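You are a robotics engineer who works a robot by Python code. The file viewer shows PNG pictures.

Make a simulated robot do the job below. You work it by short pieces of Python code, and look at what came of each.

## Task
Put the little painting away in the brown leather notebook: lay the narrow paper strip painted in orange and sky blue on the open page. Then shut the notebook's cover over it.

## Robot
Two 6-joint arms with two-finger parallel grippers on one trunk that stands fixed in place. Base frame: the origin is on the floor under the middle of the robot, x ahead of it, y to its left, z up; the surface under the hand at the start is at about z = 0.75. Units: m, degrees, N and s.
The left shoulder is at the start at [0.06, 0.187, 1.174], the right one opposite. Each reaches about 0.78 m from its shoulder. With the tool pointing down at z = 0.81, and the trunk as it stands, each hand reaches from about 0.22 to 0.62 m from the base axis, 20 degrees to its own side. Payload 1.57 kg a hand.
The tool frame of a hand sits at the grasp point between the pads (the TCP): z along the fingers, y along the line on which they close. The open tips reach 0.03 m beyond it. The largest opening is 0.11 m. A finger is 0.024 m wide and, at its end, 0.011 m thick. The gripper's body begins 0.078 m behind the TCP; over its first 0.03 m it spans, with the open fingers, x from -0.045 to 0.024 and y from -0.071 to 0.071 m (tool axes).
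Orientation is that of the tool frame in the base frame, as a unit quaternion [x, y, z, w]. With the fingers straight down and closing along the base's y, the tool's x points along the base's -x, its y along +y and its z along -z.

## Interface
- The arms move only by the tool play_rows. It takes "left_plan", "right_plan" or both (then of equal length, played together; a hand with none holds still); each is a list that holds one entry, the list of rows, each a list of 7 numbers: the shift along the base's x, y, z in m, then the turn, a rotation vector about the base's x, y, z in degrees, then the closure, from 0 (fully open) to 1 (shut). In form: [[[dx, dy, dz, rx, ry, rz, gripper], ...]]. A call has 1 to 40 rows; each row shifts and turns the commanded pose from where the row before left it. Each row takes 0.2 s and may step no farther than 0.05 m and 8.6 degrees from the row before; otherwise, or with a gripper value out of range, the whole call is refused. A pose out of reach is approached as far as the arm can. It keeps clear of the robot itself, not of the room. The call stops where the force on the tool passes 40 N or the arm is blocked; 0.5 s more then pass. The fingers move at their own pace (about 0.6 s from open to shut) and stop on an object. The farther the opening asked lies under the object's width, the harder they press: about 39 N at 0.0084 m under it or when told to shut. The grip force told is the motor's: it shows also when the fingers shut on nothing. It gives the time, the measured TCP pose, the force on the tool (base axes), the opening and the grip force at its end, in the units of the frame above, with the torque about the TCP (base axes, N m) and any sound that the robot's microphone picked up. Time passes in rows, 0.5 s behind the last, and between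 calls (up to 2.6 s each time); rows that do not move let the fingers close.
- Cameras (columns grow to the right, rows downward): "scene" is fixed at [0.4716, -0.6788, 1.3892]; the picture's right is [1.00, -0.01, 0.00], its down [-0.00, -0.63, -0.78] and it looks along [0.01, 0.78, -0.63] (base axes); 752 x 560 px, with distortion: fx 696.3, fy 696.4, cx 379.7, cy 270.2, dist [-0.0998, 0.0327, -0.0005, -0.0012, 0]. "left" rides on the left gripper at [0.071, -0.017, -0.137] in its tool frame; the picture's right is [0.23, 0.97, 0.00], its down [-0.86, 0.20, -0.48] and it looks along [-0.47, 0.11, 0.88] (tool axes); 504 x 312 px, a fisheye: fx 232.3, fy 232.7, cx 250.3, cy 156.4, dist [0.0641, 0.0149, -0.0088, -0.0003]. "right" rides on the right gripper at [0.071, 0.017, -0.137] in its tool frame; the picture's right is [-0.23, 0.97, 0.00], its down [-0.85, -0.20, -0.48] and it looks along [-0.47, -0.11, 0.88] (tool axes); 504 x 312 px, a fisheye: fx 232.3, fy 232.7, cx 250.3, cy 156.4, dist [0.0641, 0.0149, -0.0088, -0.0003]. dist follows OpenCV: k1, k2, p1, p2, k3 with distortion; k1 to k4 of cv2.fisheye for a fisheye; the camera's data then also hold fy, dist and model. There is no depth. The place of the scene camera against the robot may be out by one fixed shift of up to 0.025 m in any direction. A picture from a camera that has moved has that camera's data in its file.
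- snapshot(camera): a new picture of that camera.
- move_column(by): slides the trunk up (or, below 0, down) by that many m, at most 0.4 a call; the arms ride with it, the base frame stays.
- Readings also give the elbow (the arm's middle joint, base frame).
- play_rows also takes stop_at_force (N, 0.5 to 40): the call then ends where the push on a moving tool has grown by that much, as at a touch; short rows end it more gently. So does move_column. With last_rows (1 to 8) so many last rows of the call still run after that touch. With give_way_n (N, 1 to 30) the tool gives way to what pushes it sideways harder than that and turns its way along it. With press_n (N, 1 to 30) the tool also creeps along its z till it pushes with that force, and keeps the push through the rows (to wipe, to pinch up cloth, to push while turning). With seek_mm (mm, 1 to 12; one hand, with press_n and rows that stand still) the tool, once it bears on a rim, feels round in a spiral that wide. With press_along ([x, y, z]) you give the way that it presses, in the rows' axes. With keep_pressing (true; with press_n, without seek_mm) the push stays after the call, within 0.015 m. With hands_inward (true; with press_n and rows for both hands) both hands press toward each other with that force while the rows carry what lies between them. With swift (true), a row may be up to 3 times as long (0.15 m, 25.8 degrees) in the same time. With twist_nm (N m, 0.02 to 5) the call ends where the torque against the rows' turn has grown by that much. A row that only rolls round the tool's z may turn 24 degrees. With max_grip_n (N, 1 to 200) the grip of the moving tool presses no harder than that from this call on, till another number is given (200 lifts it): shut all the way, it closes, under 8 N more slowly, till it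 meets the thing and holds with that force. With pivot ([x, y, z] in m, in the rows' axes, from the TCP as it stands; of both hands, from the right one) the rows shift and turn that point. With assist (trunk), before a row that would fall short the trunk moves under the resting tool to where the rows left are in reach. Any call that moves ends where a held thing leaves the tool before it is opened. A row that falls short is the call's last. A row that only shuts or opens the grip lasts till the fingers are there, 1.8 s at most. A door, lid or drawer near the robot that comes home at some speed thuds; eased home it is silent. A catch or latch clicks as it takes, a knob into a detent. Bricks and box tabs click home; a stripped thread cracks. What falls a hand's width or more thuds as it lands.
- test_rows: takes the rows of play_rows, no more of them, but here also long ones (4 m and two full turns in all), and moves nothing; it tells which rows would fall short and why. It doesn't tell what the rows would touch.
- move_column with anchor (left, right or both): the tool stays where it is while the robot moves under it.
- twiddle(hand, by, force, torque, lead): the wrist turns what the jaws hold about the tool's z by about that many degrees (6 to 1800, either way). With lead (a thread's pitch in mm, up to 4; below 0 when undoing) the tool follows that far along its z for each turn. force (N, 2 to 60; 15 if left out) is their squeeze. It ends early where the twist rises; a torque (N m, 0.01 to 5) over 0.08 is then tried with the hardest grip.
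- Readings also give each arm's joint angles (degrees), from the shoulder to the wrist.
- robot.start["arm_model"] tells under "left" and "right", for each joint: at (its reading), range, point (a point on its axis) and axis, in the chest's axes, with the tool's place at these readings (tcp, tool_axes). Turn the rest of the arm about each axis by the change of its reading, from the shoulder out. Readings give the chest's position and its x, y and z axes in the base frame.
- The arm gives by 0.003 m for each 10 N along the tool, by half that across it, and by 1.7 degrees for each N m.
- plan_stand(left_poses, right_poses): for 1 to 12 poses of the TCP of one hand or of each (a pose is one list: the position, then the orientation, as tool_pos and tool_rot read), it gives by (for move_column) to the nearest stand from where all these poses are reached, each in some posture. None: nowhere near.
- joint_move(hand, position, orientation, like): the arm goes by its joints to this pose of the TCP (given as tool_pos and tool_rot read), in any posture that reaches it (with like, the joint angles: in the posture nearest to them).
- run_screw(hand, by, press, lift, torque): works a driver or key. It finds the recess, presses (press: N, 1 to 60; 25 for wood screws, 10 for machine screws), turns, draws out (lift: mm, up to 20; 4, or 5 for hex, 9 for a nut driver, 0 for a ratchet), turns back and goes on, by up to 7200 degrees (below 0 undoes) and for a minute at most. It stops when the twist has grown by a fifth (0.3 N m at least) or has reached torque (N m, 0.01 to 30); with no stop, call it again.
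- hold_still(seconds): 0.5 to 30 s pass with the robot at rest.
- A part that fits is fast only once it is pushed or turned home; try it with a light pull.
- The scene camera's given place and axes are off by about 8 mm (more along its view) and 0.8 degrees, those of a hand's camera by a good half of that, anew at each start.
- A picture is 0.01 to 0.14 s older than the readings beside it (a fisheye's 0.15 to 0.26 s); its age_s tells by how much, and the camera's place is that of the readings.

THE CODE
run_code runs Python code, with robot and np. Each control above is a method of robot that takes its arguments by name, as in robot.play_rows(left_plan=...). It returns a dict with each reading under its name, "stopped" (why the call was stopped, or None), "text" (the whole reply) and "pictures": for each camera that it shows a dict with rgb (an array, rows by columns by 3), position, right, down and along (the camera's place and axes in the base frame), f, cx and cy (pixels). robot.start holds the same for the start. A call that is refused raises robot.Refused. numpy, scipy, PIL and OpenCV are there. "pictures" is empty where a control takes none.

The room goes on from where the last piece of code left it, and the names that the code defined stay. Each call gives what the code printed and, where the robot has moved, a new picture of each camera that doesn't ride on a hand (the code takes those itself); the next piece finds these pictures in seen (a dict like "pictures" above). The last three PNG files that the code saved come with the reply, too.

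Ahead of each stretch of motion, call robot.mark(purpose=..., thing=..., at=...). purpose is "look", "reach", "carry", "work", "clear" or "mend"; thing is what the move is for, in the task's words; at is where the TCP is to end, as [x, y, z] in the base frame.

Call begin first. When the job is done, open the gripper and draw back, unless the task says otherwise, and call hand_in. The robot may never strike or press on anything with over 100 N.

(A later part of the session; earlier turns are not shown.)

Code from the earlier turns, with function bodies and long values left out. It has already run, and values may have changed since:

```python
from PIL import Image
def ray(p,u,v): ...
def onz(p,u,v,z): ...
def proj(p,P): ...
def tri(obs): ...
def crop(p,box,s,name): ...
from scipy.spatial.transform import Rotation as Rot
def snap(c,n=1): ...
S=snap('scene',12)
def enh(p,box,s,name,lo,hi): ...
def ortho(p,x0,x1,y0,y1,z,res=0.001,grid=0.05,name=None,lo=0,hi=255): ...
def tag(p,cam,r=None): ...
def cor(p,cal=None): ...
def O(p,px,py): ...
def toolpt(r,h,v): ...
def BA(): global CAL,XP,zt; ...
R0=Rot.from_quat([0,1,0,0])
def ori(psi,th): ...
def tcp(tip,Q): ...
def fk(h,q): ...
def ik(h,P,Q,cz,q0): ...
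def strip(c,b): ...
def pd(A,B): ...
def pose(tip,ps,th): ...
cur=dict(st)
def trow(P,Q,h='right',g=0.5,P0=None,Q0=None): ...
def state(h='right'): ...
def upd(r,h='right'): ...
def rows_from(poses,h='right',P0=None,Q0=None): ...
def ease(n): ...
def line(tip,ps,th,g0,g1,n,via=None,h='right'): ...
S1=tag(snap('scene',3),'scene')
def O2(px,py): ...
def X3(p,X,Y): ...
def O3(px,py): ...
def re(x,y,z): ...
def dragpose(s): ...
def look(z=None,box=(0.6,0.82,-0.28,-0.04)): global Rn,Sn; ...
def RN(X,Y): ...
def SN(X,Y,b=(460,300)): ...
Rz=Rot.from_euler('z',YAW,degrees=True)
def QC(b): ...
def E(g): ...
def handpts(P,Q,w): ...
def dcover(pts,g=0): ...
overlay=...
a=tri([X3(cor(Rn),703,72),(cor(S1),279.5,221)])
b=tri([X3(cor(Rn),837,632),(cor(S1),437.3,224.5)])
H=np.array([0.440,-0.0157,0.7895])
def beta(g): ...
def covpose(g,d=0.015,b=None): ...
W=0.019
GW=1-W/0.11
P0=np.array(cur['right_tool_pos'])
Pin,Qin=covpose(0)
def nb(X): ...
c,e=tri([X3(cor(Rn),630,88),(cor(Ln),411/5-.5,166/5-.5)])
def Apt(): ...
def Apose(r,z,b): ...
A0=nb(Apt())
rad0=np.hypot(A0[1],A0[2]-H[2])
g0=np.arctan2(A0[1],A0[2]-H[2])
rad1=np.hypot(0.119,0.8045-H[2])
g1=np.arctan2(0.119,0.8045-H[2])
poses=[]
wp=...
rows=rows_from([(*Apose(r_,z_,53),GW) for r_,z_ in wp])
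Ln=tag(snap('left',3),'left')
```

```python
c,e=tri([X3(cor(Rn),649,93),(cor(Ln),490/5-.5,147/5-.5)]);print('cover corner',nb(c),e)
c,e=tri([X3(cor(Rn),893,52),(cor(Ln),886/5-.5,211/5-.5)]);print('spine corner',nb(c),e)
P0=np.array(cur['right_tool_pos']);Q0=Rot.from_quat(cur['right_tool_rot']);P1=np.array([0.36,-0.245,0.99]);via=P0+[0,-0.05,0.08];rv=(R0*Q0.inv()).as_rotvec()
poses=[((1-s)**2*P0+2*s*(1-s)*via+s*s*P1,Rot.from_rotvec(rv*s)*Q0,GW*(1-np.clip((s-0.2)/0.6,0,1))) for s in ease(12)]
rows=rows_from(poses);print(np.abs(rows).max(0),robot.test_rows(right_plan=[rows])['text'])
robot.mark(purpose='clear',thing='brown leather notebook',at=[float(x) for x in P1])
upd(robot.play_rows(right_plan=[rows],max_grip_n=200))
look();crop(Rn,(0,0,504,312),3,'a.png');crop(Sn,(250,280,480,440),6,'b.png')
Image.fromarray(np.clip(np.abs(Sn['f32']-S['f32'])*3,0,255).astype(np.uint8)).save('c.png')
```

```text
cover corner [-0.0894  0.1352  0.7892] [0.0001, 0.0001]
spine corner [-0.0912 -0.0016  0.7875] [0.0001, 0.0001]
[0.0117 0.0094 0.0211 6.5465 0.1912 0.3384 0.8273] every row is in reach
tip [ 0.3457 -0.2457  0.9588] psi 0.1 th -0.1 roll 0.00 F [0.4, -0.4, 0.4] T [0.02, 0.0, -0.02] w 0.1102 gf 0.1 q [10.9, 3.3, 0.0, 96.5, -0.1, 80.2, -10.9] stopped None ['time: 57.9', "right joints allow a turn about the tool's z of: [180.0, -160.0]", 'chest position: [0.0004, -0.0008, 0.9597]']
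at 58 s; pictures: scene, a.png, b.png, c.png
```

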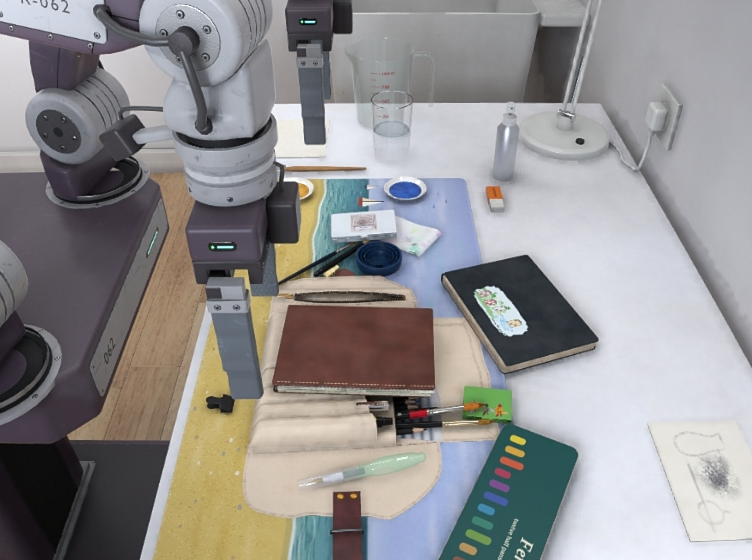

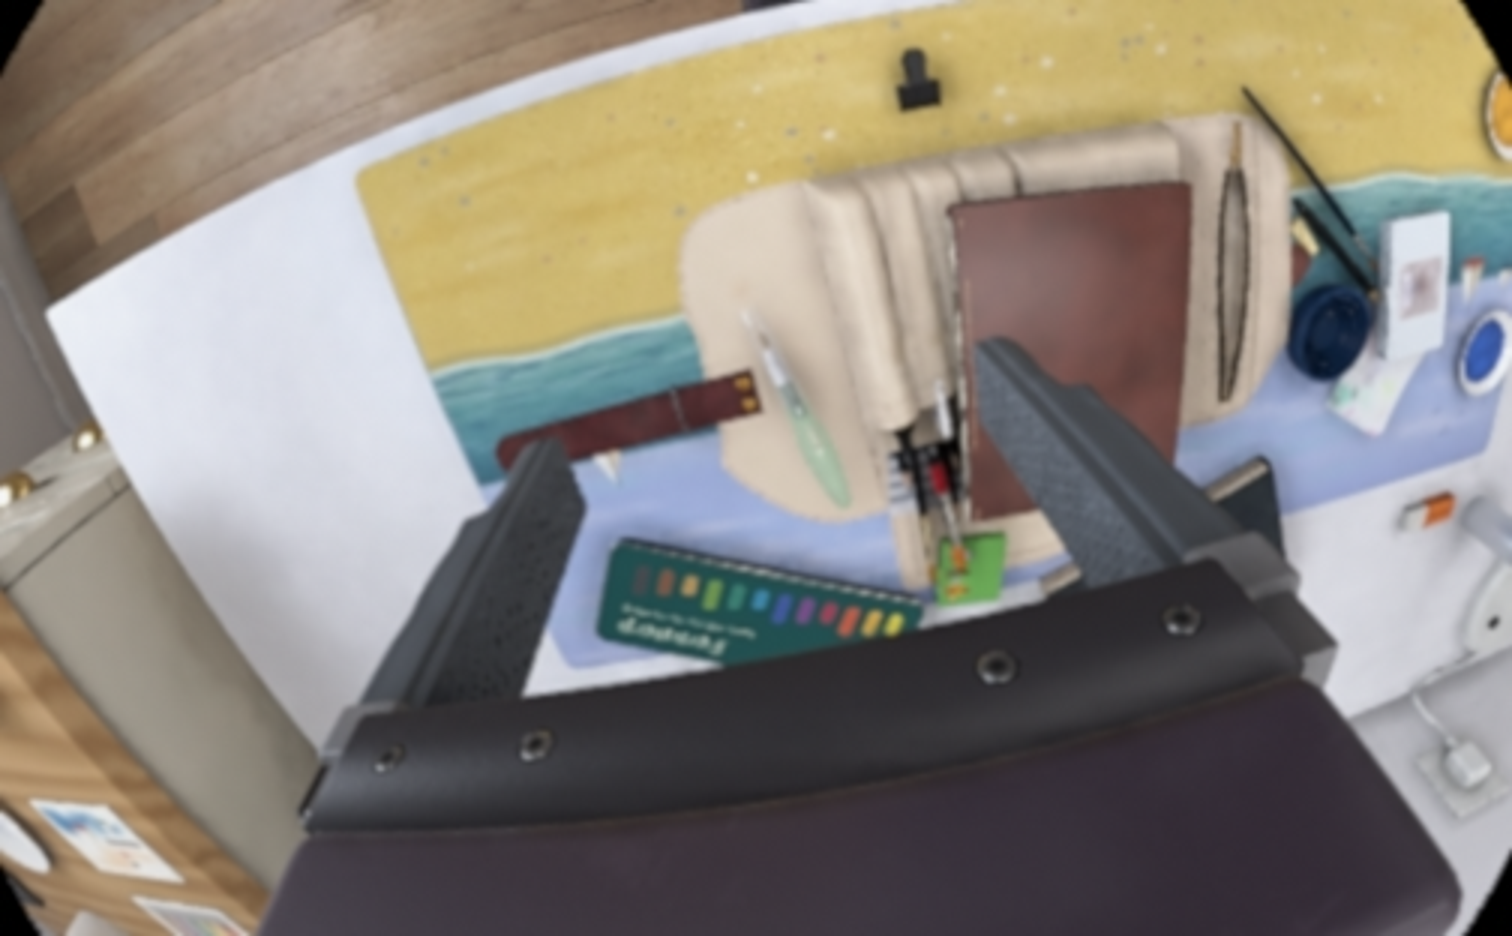

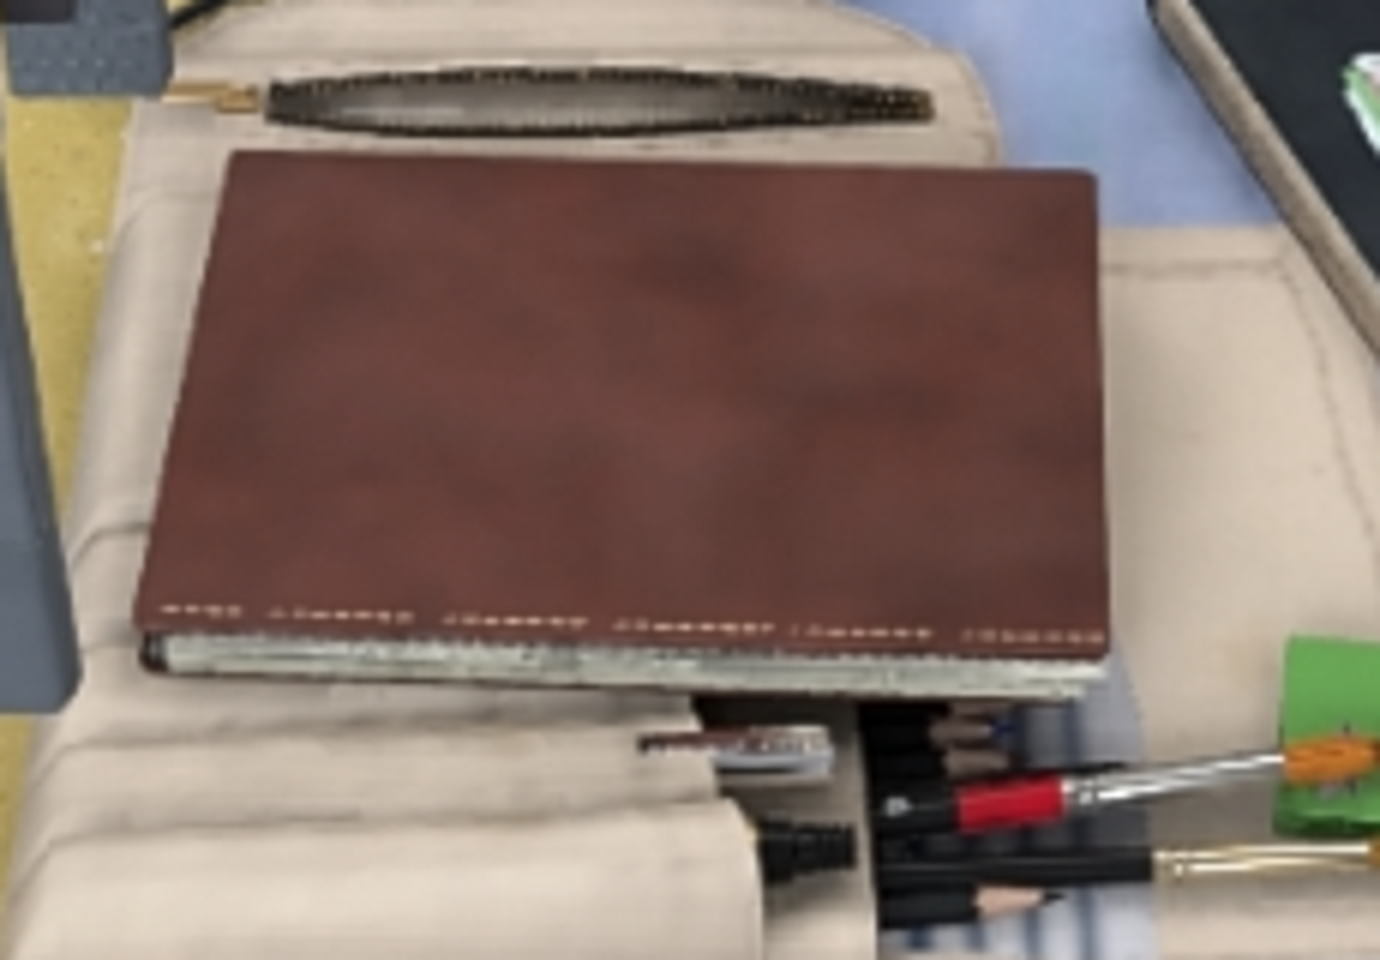

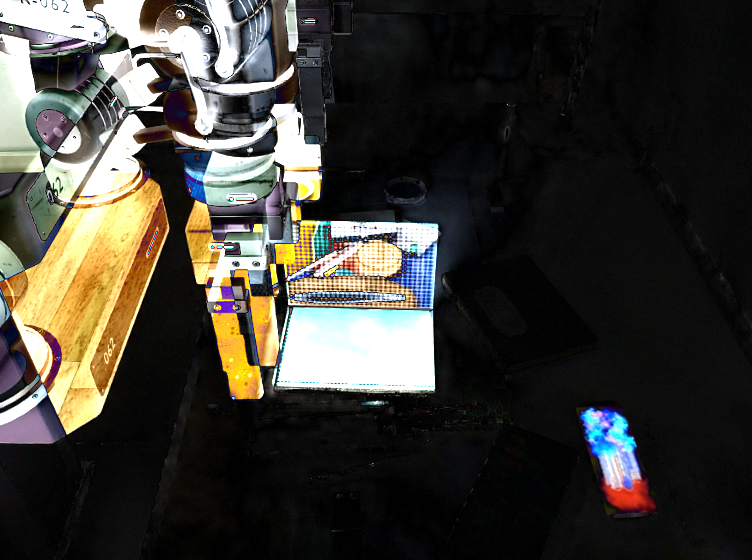

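Request:
hand_in()

```text
Handed in.
```

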